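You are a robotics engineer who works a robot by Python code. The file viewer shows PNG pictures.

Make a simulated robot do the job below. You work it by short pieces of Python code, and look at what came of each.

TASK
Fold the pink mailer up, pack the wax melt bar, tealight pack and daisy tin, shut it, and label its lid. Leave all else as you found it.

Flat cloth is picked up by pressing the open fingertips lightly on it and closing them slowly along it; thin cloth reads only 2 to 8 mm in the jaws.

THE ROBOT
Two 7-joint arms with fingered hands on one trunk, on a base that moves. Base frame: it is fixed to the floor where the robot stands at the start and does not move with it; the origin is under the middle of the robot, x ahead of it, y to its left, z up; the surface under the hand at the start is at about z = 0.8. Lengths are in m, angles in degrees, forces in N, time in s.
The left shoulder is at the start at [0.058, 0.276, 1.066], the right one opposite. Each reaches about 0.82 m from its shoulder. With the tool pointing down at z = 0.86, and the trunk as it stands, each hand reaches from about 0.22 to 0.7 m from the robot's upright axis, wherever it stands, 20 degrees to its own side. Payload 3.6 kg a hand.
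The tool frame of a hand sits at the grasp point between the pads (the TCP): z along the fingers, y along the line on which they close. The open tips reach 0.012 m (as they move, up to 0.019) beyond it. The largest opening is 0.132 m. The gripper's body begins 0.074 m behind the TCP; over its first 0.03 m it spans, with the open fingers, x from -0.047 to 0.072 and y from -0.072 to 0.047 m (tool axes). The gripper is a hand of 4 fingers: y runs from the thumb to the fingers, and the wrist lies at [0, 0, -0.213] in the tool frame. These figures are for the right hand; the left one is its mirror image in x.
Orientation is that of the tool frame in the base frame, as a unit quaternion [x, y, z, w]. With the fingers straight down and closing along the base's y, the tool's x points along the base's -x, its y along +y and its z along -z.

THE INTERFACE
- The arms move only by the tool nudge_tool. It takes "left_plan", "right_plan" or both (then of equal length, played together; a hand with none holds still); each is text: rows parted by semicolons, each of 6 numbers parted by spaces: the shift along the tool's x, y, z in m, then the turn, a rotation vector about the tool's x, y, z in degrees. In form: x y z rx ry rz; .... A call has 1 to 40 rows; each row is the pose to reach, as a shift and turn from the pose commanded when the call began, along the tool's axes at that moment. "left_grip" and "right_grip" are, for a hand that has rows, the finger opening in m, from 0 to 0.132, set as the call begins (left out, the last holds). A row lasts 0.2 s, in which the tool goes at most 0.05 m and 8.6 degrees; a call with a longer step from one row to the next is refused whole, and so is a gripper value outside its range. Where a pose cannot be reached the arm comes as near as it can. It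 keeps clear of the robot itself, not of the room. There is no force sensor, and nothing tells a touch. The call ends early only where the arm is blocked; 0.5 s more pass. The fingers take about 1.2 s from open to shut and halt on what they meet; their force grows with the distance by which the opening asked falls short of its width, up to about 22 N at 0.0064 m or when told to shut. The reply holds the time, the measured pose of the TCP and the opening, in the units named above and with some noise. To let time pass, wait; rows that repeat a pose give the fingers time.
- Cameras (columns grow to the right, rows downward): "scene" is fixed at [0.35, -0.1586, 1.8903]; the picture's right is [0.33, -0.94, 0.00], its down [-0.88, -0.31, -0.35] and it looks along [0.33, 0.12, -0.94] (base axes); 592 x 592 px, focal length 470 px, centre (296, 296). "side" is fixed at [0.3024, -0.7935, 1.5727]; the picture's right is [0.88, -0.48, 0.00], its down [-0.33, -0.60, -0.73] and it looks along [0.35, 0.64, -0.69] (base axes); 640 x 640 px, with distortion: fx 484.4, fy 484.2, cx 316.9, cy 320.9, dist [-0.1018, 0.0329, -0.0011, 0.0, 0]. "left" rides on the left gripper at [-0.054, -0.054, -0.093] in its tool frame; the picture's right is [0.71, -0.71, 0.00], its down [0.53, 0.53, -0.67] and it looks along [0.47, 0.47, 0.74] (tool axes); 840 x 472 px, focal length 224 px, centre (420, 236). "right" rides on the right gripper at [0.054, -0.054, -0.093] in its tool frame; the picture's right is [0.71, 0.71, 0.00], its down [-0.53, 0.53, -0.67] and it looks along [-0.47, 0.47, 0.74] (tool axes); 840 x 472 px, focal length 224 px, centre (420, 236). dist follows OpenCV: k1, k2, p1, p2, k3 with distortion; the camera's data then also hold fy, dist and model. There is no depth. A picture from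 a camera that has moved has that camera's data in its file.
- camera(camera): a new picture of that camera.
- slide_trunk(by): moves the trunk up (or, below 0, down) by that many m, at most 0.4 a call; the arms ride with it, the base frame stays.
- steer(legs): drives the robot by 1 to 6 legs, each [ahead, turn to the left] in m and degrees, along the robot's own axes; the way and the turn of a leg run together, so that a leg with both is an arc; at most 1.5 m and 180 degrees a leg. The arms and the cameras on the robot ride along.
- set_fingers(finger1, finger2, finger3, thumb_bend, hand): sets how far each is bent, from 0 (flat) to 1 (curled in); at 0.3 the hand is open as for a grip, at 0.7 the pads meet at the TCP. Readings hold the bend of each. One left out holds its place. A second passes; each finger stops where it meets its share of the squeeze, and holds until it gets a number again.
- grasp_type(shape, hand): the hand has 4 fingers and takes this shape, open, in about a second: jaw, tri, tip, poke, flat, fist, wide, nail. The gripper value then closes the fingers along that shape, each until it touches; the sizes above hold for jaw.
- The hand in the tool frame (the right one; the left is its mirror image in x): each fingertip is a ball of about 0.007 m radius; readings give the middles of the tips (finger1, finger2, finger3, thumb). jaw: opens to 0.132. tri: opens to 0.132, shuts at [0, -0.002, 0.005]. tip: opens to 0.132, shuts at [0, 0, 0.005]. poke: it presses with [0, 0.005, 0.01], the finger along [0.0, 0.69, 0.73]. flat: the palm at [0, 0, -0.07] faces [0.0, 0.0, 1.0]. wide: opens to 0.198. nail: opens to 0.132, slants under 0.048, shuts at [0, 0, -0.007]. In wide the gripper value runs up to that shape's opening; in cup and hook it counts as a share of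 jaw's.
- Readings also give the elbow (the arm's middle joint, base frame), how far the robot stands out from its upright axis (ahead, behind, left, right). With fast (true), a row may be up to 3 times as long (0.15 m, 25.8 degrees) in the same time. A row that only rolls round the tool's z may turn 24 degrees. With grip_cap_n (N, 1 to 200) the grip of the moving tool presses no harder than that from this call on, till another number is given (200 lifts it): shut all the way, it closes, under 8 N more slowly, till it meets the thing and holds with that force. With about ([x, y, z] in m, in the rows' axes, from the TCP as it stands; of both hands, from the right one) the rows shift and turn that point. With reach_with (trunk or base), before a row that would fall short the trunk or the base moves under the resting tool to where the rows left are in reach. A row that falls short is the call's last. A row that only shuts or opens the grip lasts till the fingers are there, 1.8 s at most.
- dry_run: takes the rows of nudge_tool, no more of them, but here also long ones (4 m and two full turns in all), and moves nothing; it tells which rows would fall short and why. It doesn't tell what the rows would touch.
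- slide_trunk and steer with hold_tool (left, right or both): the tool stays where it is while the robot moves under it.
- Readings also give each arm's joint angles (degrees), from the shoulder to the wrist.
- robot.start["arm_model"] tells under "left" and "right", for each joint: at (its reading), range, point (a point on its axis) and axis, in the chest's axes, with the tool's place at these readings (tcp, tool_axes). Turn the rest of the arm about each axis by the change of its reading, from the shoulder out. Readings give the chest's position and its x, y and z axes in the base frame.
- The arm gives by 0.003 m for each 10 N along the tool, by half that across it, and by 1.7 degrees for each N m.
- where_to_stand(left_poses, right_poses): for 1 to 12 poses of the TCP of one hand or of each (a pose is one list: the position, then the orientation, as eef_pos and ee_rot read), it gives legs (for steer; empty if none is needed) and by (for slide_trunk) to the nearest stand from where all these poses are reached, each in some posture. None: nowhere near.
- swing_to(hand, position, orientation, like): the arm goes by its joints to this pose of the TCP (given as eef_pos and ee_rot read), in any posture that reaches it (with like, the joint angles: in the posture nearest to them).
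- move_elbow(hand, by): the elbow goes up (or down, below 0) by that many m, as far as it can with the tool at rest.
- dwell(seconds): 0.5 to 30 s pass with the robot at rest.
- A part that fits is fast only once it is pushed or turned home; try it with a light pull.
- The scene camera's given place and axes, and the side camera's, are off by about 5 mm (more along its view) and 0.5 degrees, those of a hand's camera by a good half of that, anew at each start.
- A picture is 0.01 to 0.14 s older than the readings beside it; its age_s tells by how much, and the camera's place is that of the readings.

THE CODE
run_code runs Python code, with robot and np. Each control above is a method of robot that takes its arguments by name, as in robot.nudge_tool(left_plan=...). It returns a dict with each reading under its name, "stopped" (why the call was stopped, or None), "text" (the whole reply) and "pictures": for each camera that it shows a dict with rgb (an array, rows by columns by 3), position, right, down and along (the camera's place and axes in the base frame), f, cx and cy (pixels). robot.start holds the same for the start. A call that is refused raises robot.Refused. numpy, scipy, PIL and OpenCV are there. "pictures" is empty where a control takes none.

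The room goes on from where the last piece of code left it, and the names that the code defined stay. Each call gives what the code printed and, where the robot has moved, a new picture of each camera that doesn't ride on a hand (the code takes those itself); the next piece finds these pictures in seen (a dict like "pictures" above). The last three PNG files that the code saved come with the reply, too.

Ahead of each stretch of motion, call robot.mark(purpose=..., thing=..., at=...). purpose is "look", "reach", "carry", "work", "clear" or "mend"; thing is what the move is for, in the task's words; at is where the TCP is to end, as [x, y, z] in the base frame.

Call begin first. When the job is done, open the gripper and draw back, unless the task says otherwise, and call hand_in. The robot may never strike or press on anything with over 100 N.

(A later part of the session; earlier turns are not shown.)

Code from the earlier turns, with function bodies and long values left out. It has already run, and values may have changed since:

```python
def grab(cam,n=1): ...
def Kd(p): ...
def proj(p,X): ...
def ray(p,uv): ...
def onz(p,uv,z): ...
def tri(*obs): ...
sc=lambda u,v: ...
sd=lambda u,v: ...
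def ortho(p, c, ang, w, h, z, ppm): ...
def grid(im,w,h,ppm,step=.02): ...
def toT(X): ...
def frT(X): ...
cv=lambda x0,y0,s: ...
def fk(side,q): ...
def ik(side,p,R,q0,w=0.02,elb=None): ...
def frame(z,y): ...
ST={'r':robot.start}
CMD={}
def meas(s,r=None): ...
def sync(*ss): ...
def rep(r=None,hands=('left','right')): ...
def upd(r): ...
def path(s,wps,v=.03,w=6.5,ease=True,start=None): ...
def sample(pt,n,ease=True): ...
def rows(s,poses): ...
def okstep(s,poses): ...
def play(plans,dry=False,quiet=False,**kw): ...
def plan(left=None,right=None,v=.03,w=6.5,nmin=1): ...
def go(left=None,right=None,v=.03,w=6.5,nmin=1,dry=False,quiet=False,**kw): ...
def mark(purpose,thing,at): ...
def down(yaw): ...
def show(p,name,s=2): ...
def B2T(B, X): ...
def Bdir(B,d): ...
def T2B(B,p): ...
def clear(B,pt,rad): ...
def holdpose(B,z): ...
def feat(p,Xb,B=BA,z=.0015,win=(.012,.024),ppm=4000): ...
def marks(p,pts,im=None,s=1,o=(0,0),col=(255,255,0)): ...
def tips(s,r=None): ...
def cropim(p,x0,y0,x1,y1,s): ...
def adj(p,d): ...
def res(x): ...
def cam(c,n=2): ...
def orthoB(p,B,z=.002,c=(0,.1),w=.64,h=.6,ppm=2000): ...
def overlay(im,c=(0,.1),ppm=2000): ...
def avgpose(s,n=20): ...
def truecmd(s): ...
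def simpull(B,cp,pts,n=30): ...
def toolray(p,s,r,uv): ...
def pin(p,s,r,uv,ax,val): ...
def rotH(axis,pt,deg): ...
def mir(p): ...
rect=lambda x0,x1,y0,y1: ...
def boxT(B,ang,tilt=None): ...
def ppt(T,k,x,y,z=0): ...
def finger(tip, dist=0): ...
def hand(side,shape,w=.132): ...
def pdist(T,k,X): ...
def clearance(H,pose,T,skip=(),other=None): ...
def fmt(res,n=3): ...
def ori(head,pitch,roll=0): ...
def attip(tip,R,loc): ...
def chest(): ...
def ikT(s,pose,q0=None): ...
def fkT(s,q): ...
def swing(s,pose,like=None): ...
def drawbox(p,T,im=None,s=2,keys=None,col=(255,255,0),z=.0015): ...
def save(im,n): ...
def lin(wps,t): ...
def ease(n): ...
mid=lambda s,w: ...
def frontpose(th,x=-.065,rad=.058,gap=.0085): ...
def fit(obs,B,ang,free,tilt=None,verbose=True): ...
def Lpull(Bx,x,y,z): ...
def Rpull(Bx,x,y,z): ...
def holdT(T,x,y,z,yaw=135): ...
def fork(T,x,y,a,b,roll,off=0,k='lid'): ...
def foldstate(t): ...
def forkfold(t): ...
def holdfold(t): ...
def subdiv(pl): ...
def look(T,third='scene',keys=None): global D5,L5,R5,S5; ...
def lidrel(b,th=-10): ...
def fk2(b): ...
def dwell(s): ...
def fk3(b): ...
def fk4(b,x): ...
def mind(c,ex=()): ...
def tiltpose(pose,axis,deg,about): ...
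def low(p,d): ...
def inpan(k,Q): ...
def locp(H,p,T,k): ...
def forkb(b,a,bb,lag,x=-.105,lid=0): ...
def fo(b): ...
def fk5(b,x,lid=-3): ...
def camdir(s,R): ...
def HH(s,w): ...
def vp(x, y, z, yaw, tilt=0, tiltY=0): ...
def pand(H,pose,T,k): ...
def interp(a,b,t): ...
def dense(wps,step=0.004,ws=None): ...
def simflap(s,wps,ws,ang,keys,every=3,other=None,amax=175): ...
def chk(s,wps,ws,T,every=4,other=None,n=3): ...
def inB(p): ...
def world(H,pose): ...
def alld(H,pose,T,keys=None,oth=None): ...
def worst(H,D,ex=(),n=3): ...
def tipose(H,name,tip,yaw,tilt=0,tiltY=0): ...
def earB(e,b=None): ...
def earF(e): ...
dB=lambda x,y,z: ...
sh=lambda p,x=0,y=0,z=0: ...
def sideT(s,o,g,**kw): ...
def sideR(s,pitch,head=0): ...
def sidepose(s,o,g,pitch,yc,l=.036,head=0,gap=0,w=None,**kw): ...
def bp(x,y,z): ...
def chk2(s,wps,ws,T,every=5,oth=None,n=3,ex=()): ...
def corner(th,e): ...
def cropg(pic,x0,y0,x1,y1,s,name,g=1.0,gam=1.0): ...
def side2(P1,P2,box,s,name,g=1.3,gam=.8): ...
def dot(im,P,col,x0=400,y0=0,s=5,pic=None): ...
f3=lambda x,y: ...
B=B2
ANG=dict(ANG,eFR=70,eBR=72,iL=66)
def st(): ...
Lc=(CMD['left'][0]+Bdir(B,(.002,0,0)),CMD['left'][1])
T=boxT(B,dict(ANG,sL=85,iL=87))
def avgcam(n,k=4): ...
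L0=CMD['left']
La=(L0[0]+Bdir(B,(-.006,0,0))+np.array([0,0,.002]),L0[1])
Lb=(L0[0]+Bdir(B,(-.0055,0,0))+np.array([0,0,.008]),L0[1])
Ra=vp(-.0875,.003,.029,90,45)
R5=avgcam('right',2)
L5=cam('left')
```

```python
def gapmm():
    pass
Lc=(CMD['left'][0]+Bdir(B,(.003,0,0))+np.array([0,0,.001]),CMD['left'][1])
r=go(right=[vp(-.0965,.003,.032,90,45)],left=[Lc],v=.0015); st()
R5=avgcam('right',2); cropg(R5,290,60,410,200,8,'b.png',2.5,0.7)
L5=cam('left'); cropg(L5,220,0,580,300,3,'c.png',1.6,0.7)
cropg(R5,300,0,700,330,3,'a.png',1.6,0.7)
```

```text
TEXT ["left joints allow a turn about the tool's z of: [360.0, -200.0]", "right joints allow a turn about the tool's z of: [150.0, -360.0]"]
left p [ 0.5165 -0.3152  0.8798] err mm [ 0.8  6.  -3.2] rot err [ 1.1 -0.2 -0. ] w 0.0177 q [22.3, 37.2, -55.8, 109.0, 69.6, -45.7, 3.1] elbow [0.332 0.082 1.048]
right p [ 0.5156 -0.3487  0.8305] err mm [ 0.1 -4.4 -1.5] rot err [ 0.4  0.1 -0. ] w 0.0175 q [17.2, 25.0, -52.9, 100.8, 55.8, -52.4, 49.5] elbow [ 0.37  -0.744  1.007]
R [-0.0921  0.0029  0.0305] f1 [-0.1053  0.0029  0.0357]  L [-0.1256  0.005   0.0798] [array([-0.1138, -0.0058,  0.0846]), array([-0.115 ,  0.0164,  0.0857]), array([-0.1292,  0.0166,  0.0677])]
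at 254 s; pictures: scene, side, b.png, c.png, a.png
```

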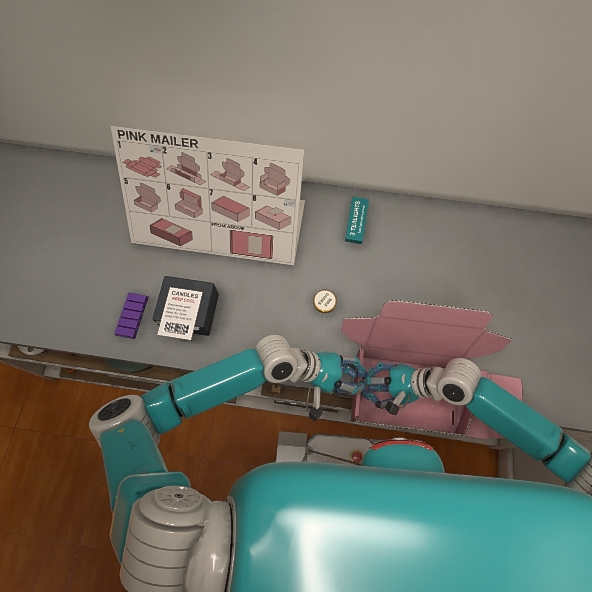

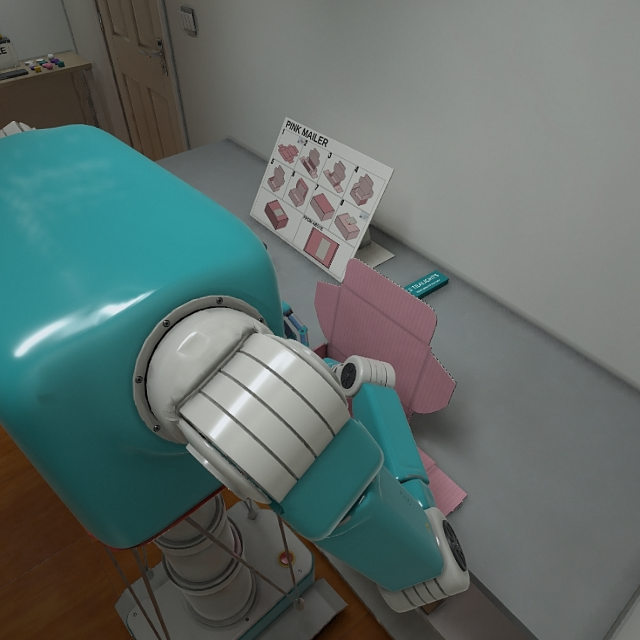

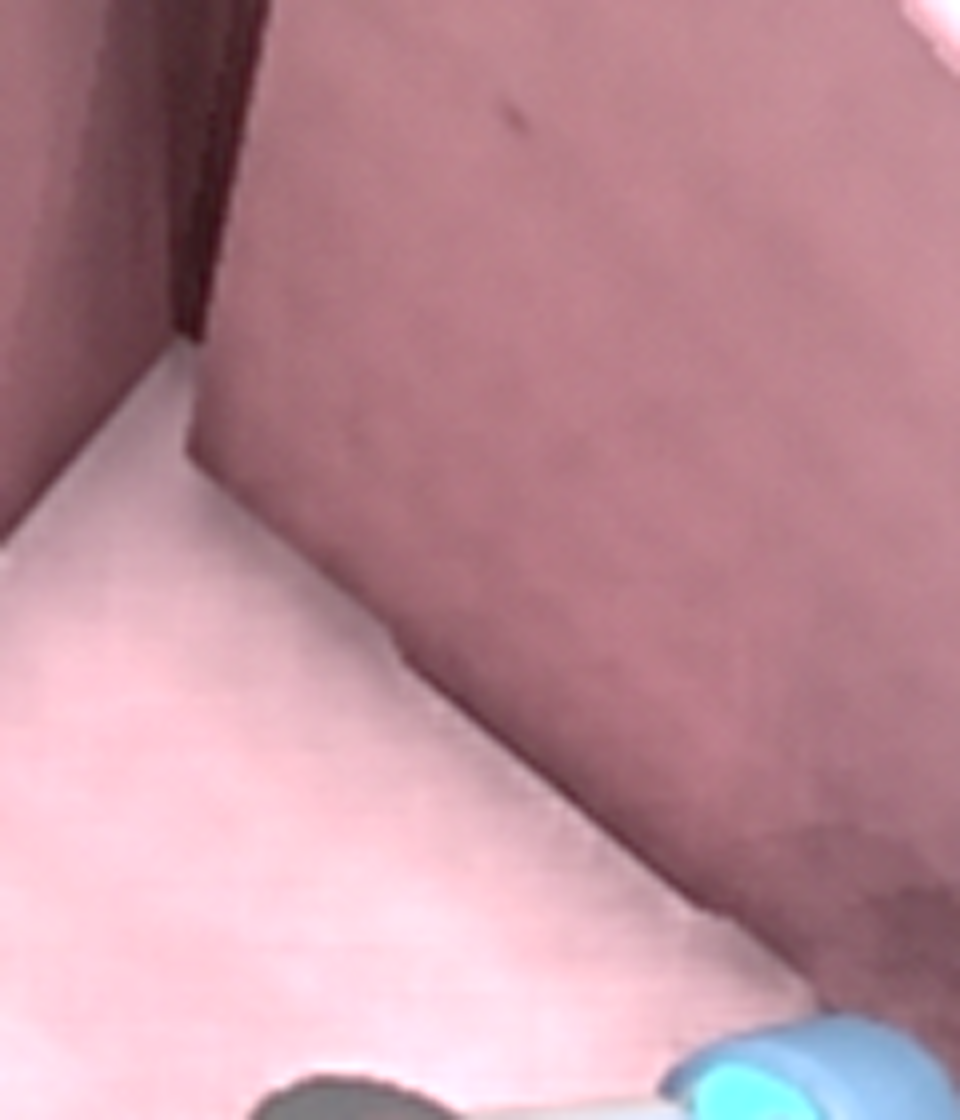

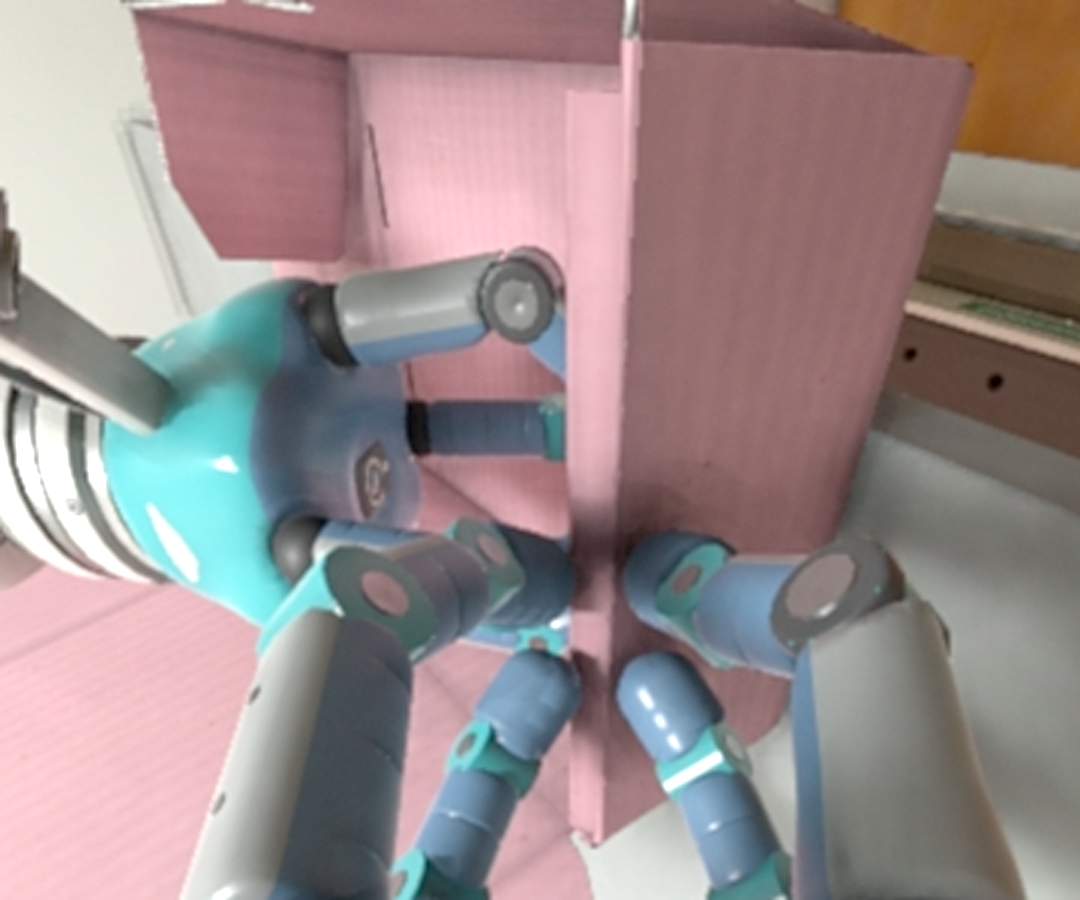

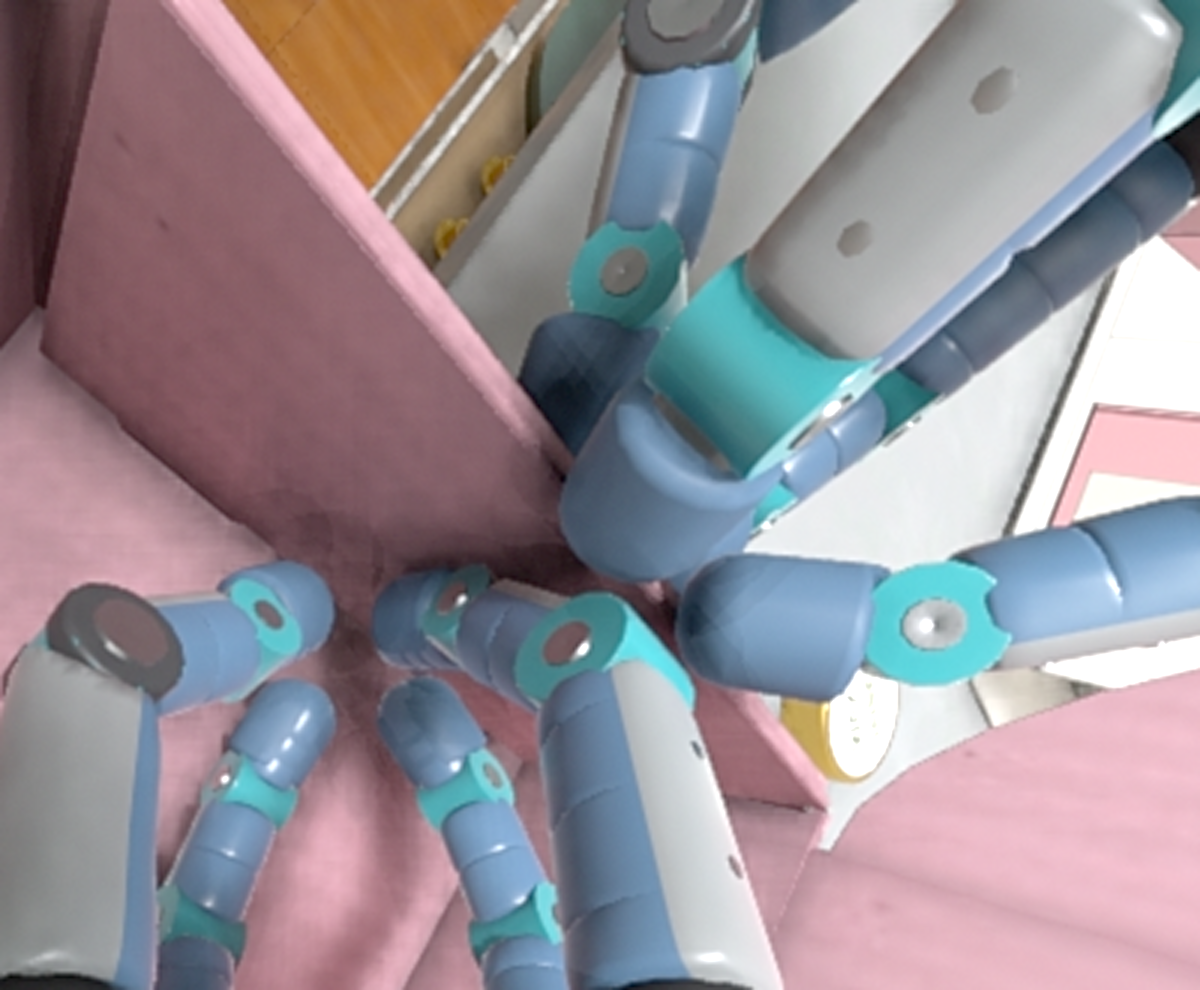

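```python
Lc=(CMD['left'][0]+Bdir(B,(.002,0,0))+np.array([0,0,-.002]),CMD['left'][1])
r=go(right=[vp(-.103,.003,.038,90,45)],left=[Lc],v=.002); st()
R5=avgcam('right',2); cropg(R5,280,70,400,210,8,'b.png',2.5,0.7)
L5=cam('left'); cropg(L5,220,0,580,300,3,'c.png',1.6,0.7)
cropg(R5,260,0,660,330,3,'a.png',1.6,0.7)
```

```text
TEXT ["left joints allow a turn about the tool's z of: [360.0, -200.0]", "right joints allow a turn about the tool's z of: [150.0, -360.0]"]
left p [ 0.5171 -0.3162  0.8792] err mm [ 1.4  7.  -1.8] rot err [ 1.   0.1 -0. ] w 0.0191 q [22.4, 37.0, -55.9, 108.9, 69.6, -45.8, 3.2] elbow [0.335 0.082 1.048]
right p [ 0.5162 -0.3469  0.8332] err mm [ 0.9 -9.1 -4.8] rot err [-0.2  0.2 -0.1] w 0.0175 q [17.5, 24.6, -52.9, 101.3, 54.8, -53.4, 51.0] elbow [ 0.372 -0.746  1.003]
R [-0.0939  0.0036  0.0332] f1 [-0.1027  0.0034  0.0374]  L [-0.1245  0.0056  0.0792] [array([-0.1128, -0.0052,  0.084 ]), array([-0.1134,  0.0174,  0.085 ]), array([-0.1277,  0.0165,  0.0679])]
at 255 s; pictures: scene, side, b.png, c.png, a.png
```

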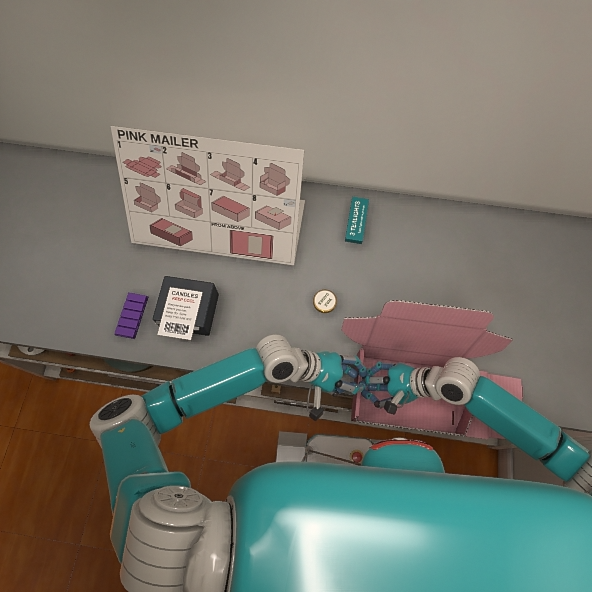

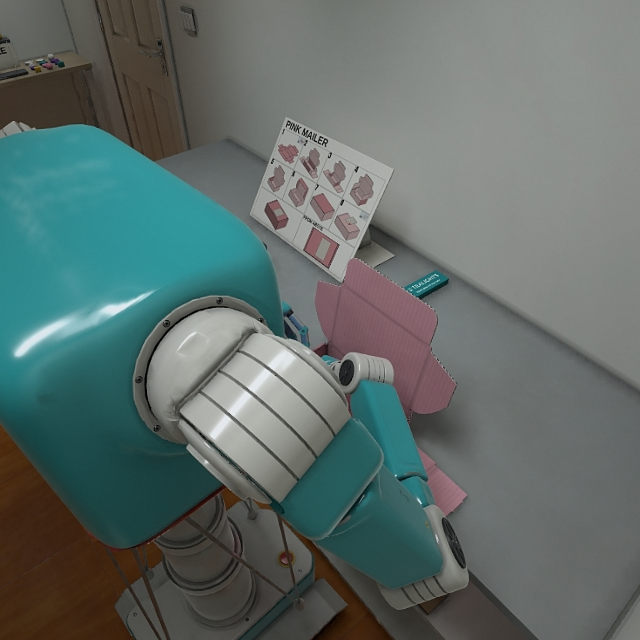

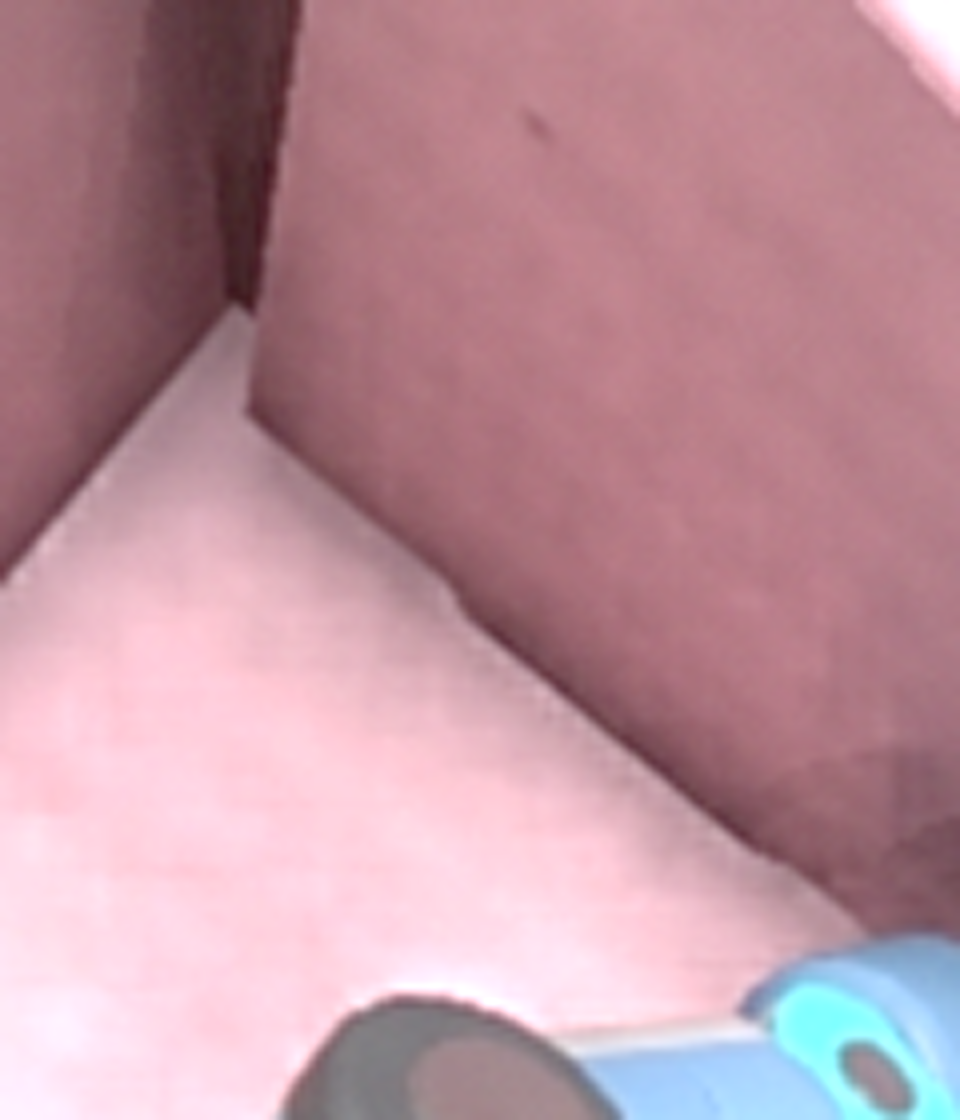

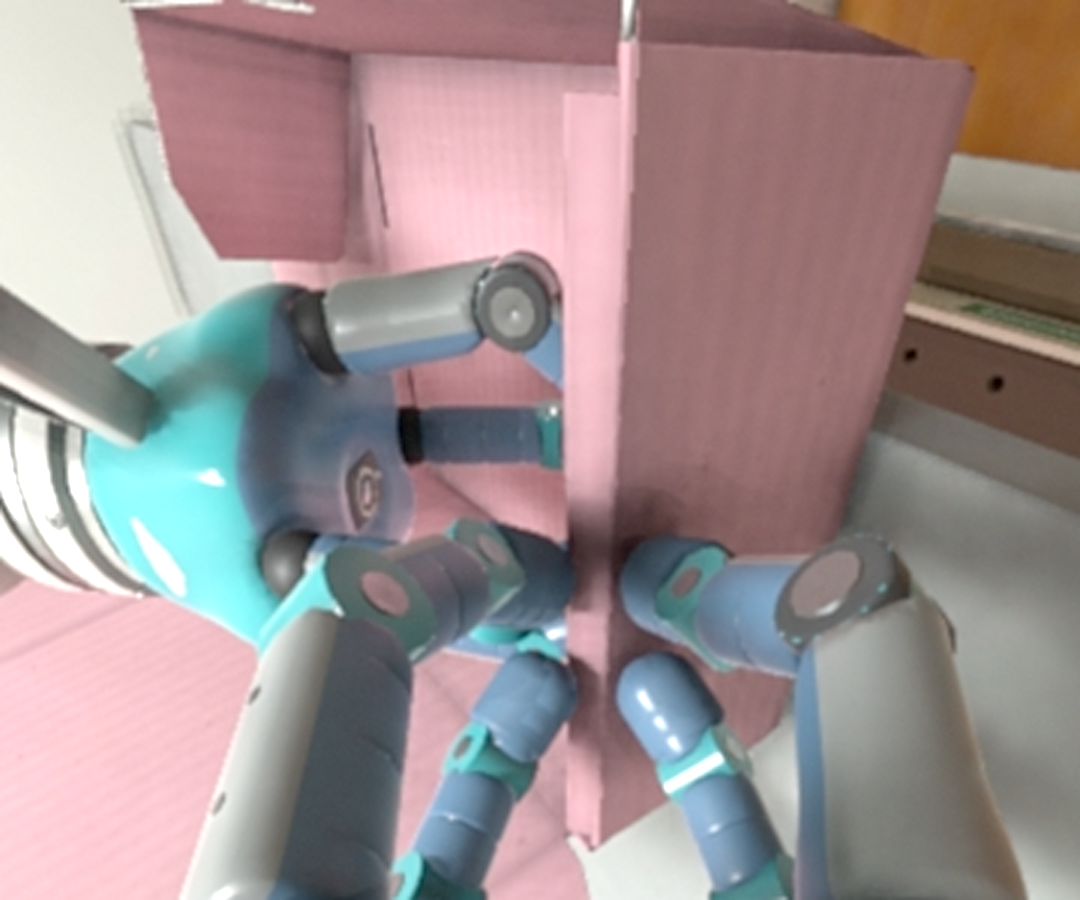

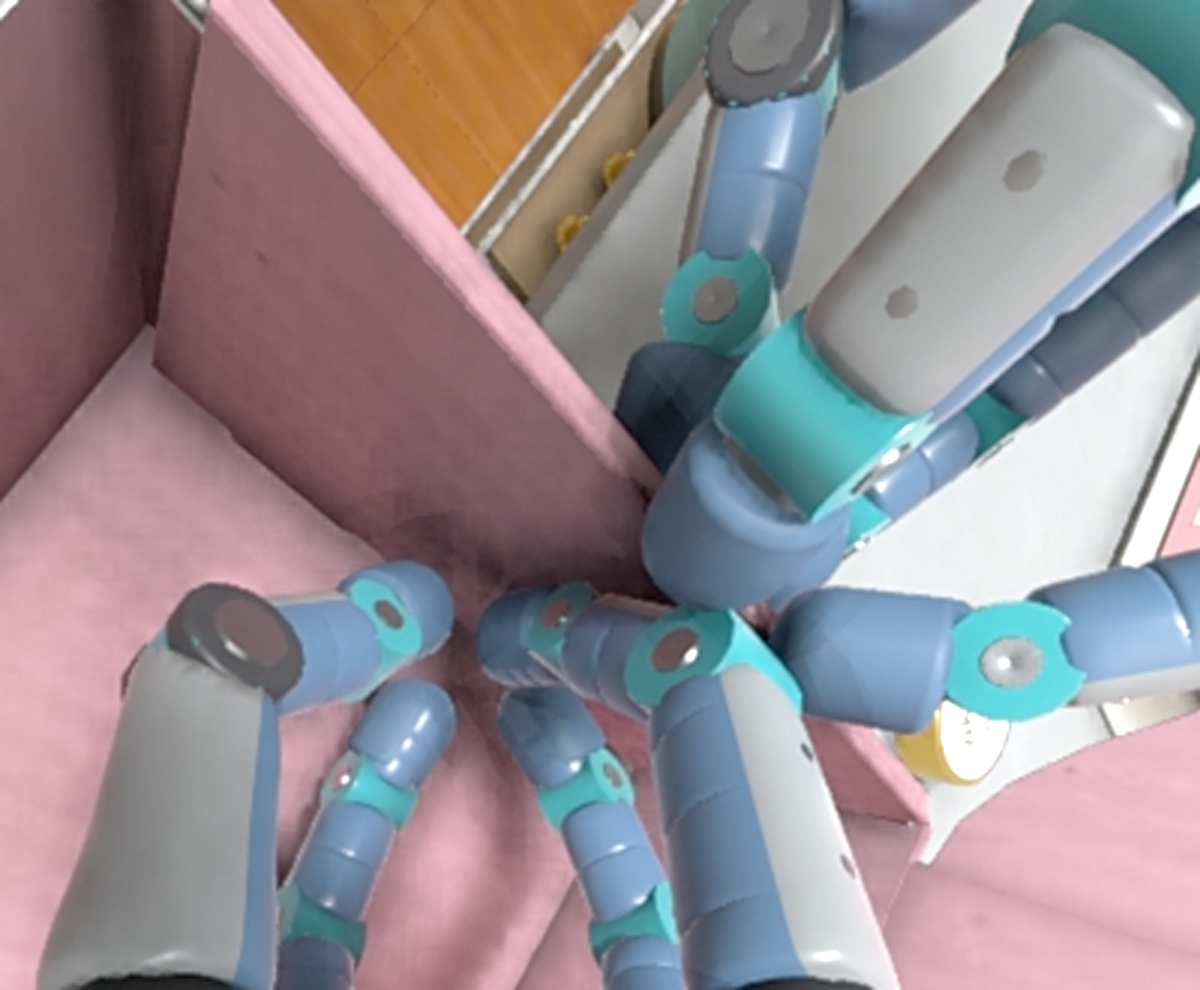

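```python
f8=cv(280,70,8)
for nm,uv,z in [('ear corner',(235,305),.005),('inner corner',(248,412),.0065),('inner corner',(248,412),.004),('inner edge',(445,580),.0065),('tab start',(463,612),.003),('tab end',(765,855),.003),('front crease',(0,580),.003)]:
    print(nm,z,inB(toT(onz(R5,f8(*uv),.8+z))).round(4))
f3=cv(260,0,3)
for nm,uv in [('ridge front in',(210,15)),('ridge in',(600,465)),('out',(268,0)),('out',(640,445)),('back in',(922,822))]:
    print(nm,[inB(toT(onz(R5,f3(*uv),.8+z))).round(4) for z in (.072,.077)])
Lc=(CMD['left'][0]+Bdir(B,(-.004,0,0)),CMD['left'][1])
r=go(right=[vp(-.092,.003,.031,90,45)],left=[Lc],v=.006); st(); print(r['right_bend'],r['right_fingertips'])
R5=avgcam('right',2); cropg(R5,280,70,400,210,8,'b.png',2.5,0.7)
```

```text
ear corner 0.005 [-0.1175 -0.0728  0.005 ]
inner corner 0.0065 [-0.112  -0.0685  0.0065]
inner corner 0.004 [-0.1128 -0.0688  0.004 ]
inner edge 0.0065 [-0.1115 -0.0539  0.0065]
tab start 0.003 [-0.1117 -0.0519  0.003 ]
tab end 0.003 [-0.1117 -0.0255  0.003 ]
front crease 0.003 [-0.0942 -0.0736  0.003 ]
ridge front in [array([-0.1183, -0.0725,  0.072 ]), array([-0.1146, -0.071 ,  0.077 ])]
ridge in [array([-0.117 , -0.0177,  0.072 ]), array([-0.1134, -0.0202,  0.077 ])]
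out [array([-0.1238, -0.0703,  0.072 ]), array([-0.1197, -0.0689,  0.077 ])]
out [array([-0.1234, -0.0142,  0.072 ]), array([-0.1193, -0.017 ,  0.077 ])]
back in [array([-0.1167,  0.082 ,  0.072 ]), array([-0.1131,  0.0721,  0.077 ])]
TEXT ["left joints allow a turn about the tool's z of: [360.0, -200.0]", "right joints allow a turn about the tool's z of: [150.0, -360.0]"]
left p [ 0.5157 -0.3131  0.8816] err mm [0.1 6.1 0.6] rot err [ 0.7 -0.1  0.2] w 0.0168 q [22.2, 37.2, -55.8, 108.9, 70.1, -45.4, 2.7] elbow [0.336 0.083 1.045]
right p [ 0.516  -0.3554  0.826 ] err mm [ 0.3 -6.6 -5. ] rot err [0.  0.3 0. ] w 0.0187 q [17.0, 25.5, -52.8, 100.8, 55.9, -52.6, 49.4] elbow [ 0.368 -0.751  1.01 ]
R [-0.0854  0.0031  0.026 ] f1 [-0.1039  0.0027  0.0369]  L [-0.1277  0.0042  0.0816] [array([-0.116 , -0.0065,  0.0865]), array([-0.1167,  0.0161,  0.0875]), array([-0.1305,  0.0144,  0.0705])]
[0.61, 0.65, 0.65, 0.65] [[0.0208, -0.0004, 0.0054], [0.0003, 0.0153, 0.0054], [-0.015, -0.0001, 0.0054], [0.0, -0.015, 0.0048]]
at 256 s; pictures: scene, side, b.png
```

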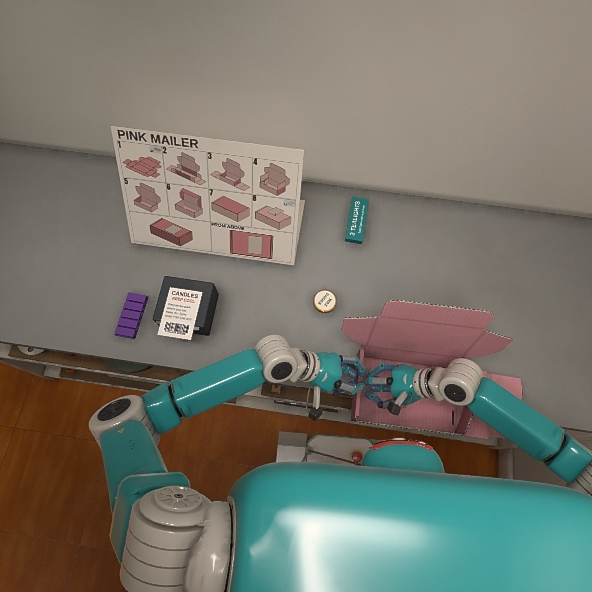

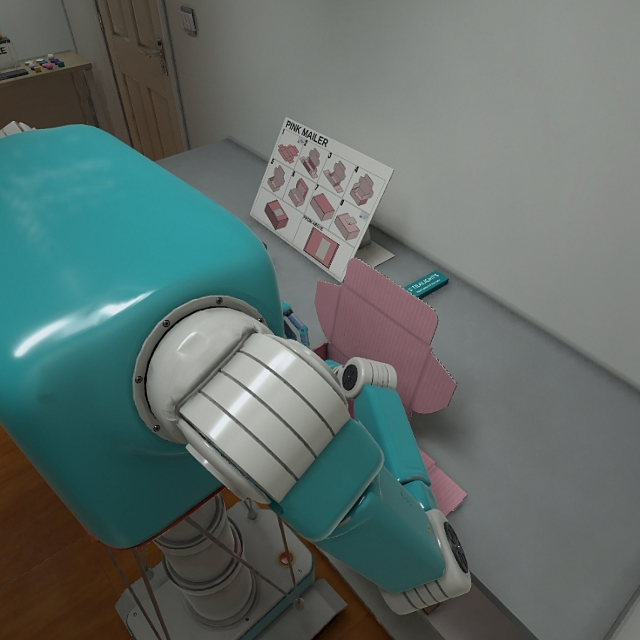

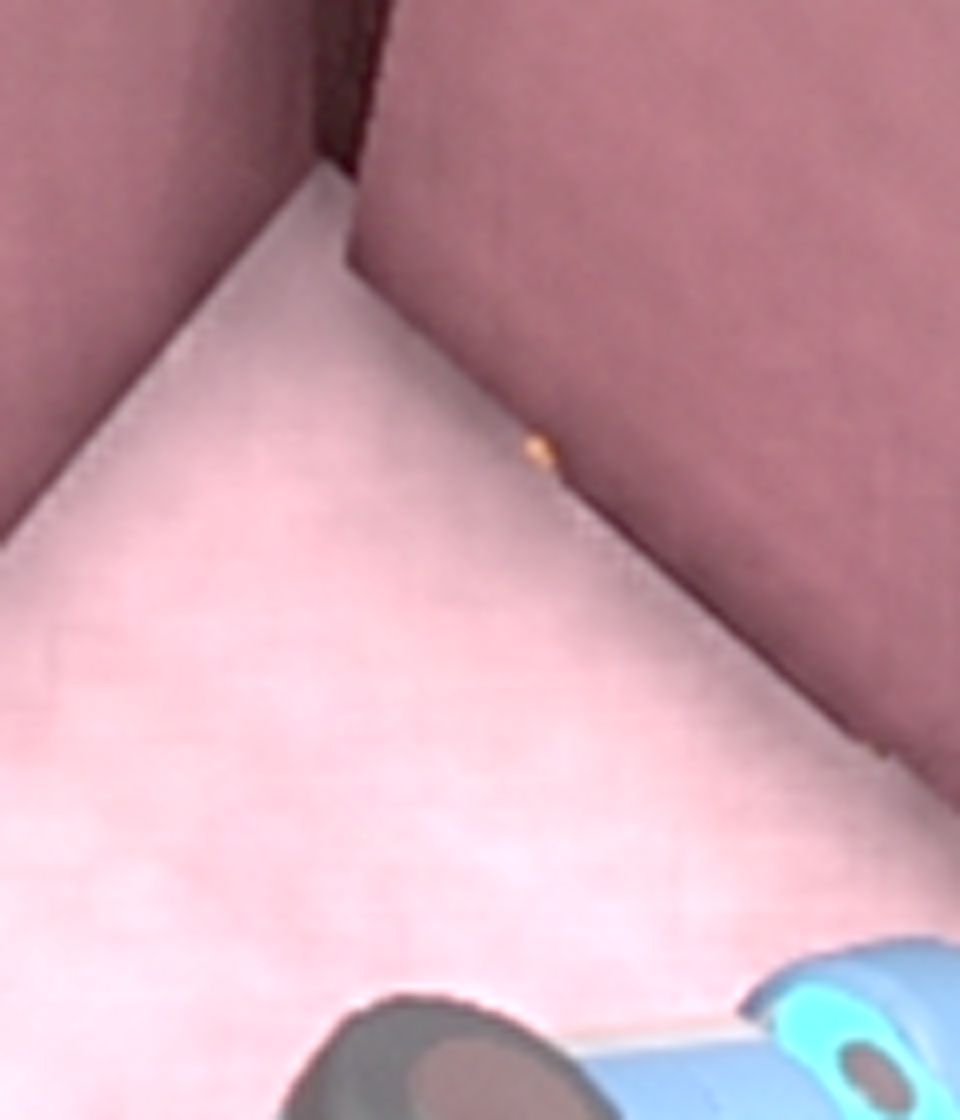

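```python
for nm,uv,z in [('ear corner',(322,160),.005),('inner corner',(347,265),.0065),('tab start',(560,480),.003),('tab end',(870,750),.003),('slot end',(538,452),.003)]:
    print(nm,z,inB(toT(onz(R5,f8(*uv),.8+z))).round(4))
dwell(.5); st(); print(ST['r']['right_fingertips'])
R5=avgcam('right',3); cropg(R5,300,80,400,180,10,'b.png',2.5,0.7); cropg(R5,260,0,660,330,3,'a.png',1.6,0.7)
```

```text
ear corner 0.005 [-0.1166 -0.0739  0.005 ]
inner corner 0.0065 [-0.1118 -0.0694  0.0065]
tab start 0.003 [-0.1118 -0.0529  0.003 ]
tab end 0.003 [-0.1118 -0.0256  0.003 ]
slot end 0.003 [-0.1123 -0.0549  0.003 ]
R [-0.0856  0.003   0.0262] f1 [-0.1051  0.0026  0.0348]  L [-0.1275  0.0041  0.0813] [array([-0.1158, -0.0067,  0.0862]), array([-0.1165,  0.0159,  0.0872]), array([-0.1306,  0.0143,  0.0698])]
[[0.0199, -0.0005, 0.0076], [0.0003, 0.0153, 0.0054], [-0.015, -0.0001, 0.0054], [0.0, -0.015, 0.0048]]
at 257 s; pictures: scene, side, b.png, a.png
```

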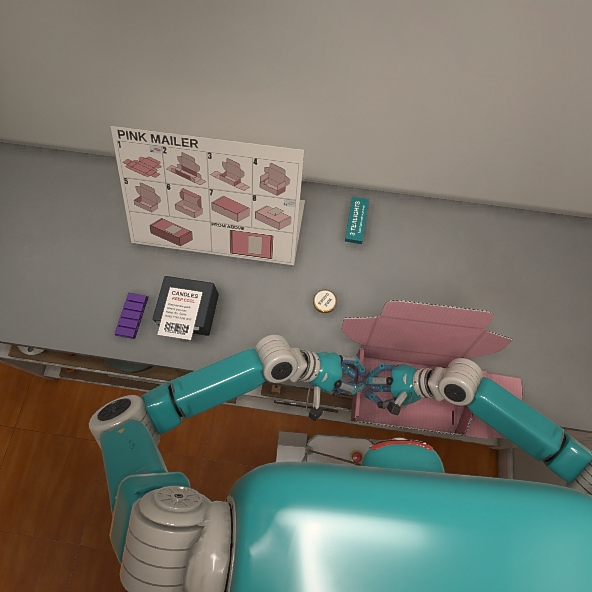

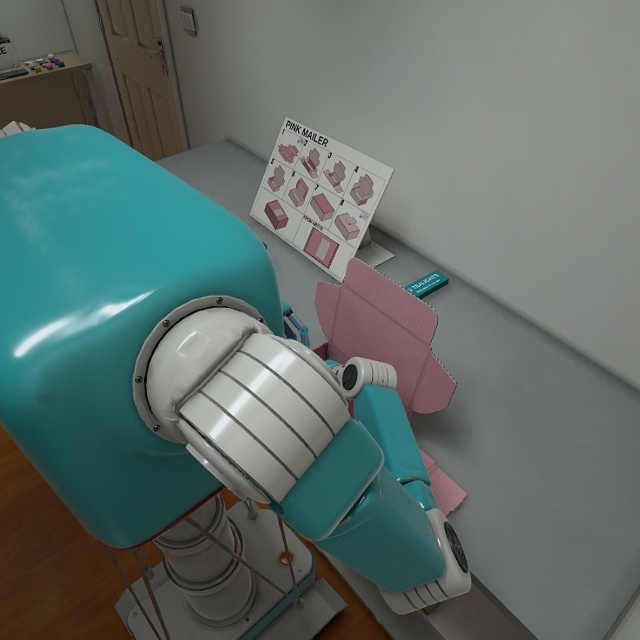

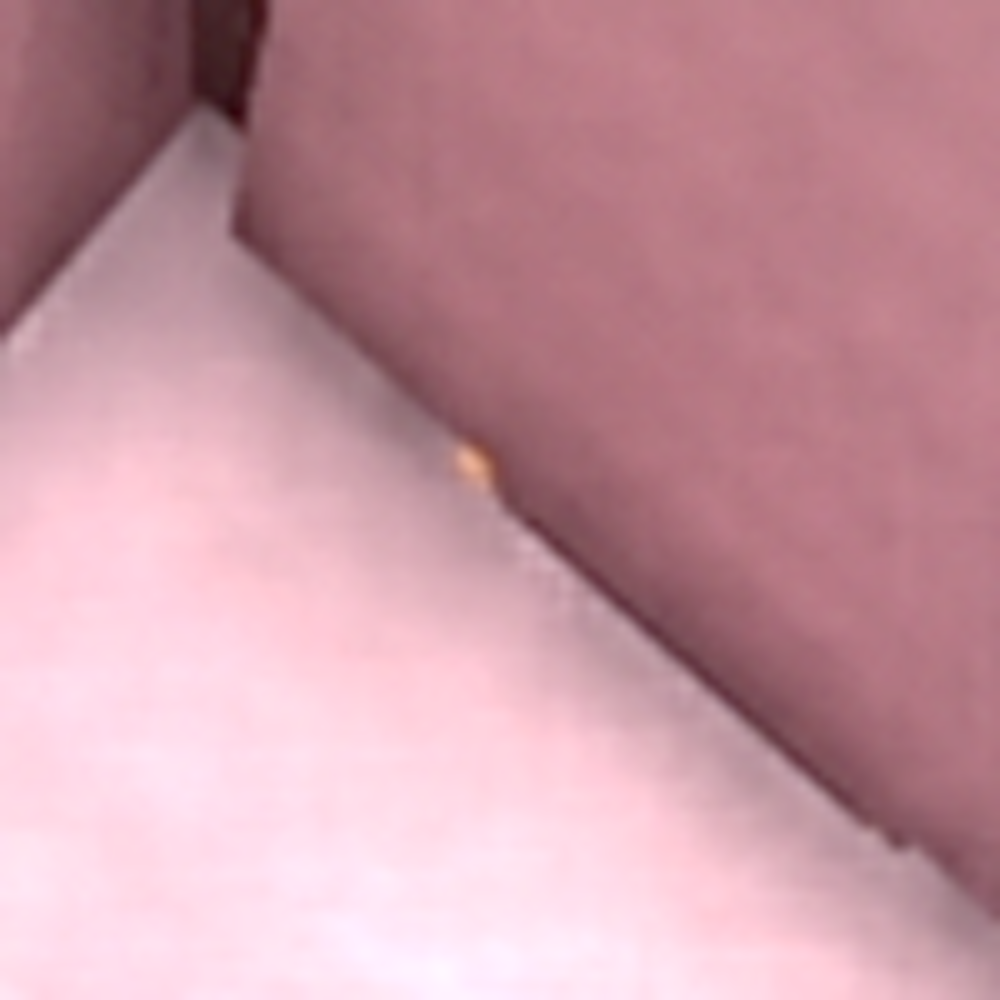

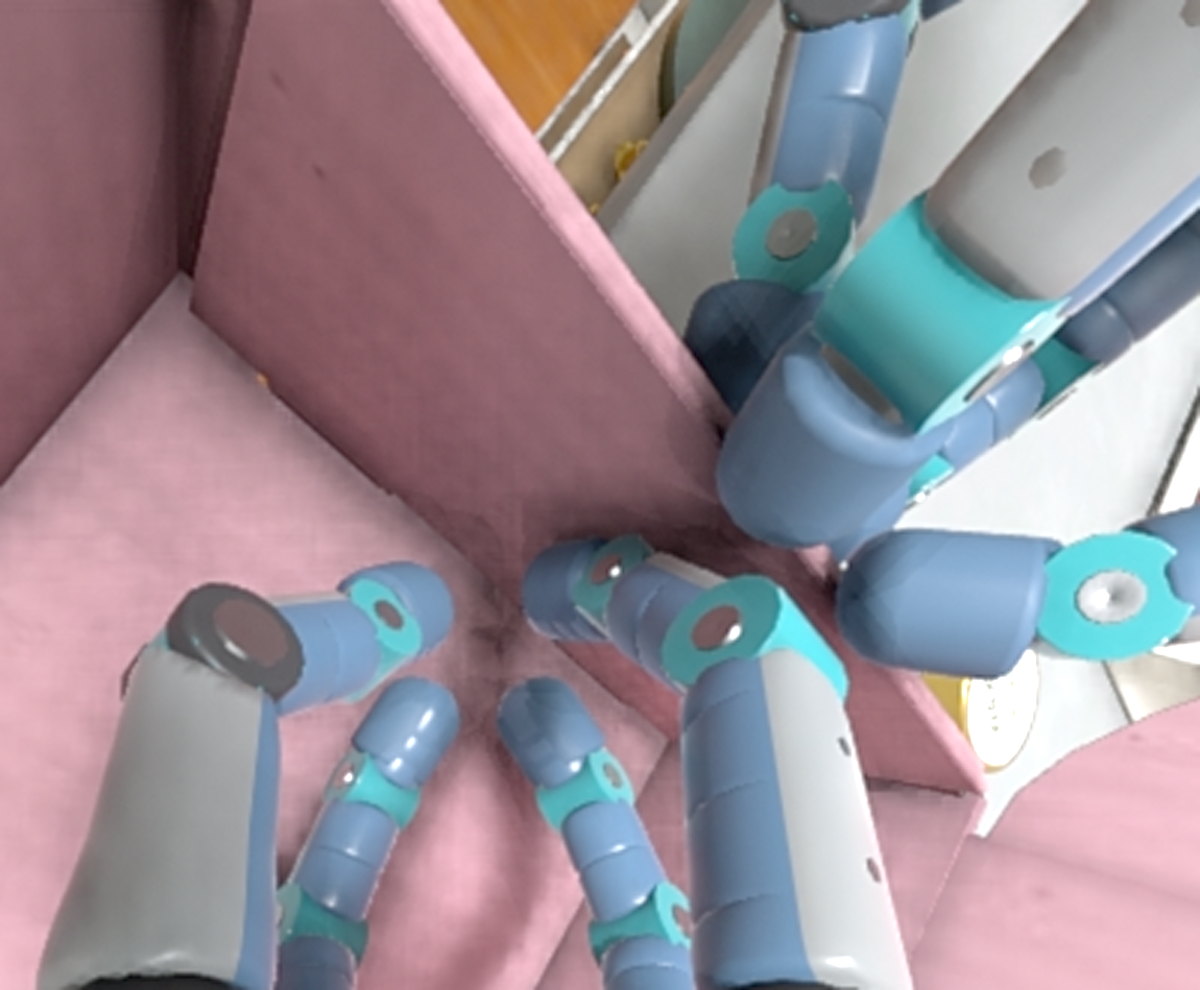

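```python
mark('work','left side wall of the pink mailer: press the tabs home',CMD['left'][0]+np.array([0,0,-.012]))
Lc=(CMD['left'][0]+np.array([0,0,-.013]),CMD['left'][1])
r=go(left=[Lc],v=.003); st(); rep(hands=('right',))
R5=avgcam('right',3); cropg(R5,300,80,400,180,10,'b.png',2.5,0.7); cropg(R5,260,0,660,330,3,'a.png',1.6,0.7)
L5=cam('left'); cropg(L5,220,0,580,300,3,'c.png',1.6,0.7)
```

```text
TEXT ["left joints allow a turn about the tool's z of: [360.0, -200.0]"]
left p [ 0.516  -0.3156  0.8745] err mm [0.4 3.6 6.5] rot err [-0.2 -0.6  0.1] w 0.0194 q [21.7, 36.9, -56.0, 107.5, 71.4, -44.0, 0.2] elbow [0.33  0.082 1.042]
R [-0.0875  0.0033  0.0277] f1 [-0.1041  0.0031  0.0357]  L [-0.1252  0.0045  0.0745] [array([-0.1134, -0.0068,  0.0816]), array([-0.1146,  0.0177,  0.0815]), array([-0.1274,  0.0135,  0.0654])]
right p [ 0.5162 -0.3533  0.8277] err mm [ 0.5 -4.5 -3.3] rot err [-0.1  0.  -0. ] w 0.0177 q [17.1, 25.3, -52.9, 100.7, 55.9, -52.5, 49.4] elbow [ 0.371 -0.751  1.003]
at 258 s; pictures: scene, side, b.png, a.png, c.png
```

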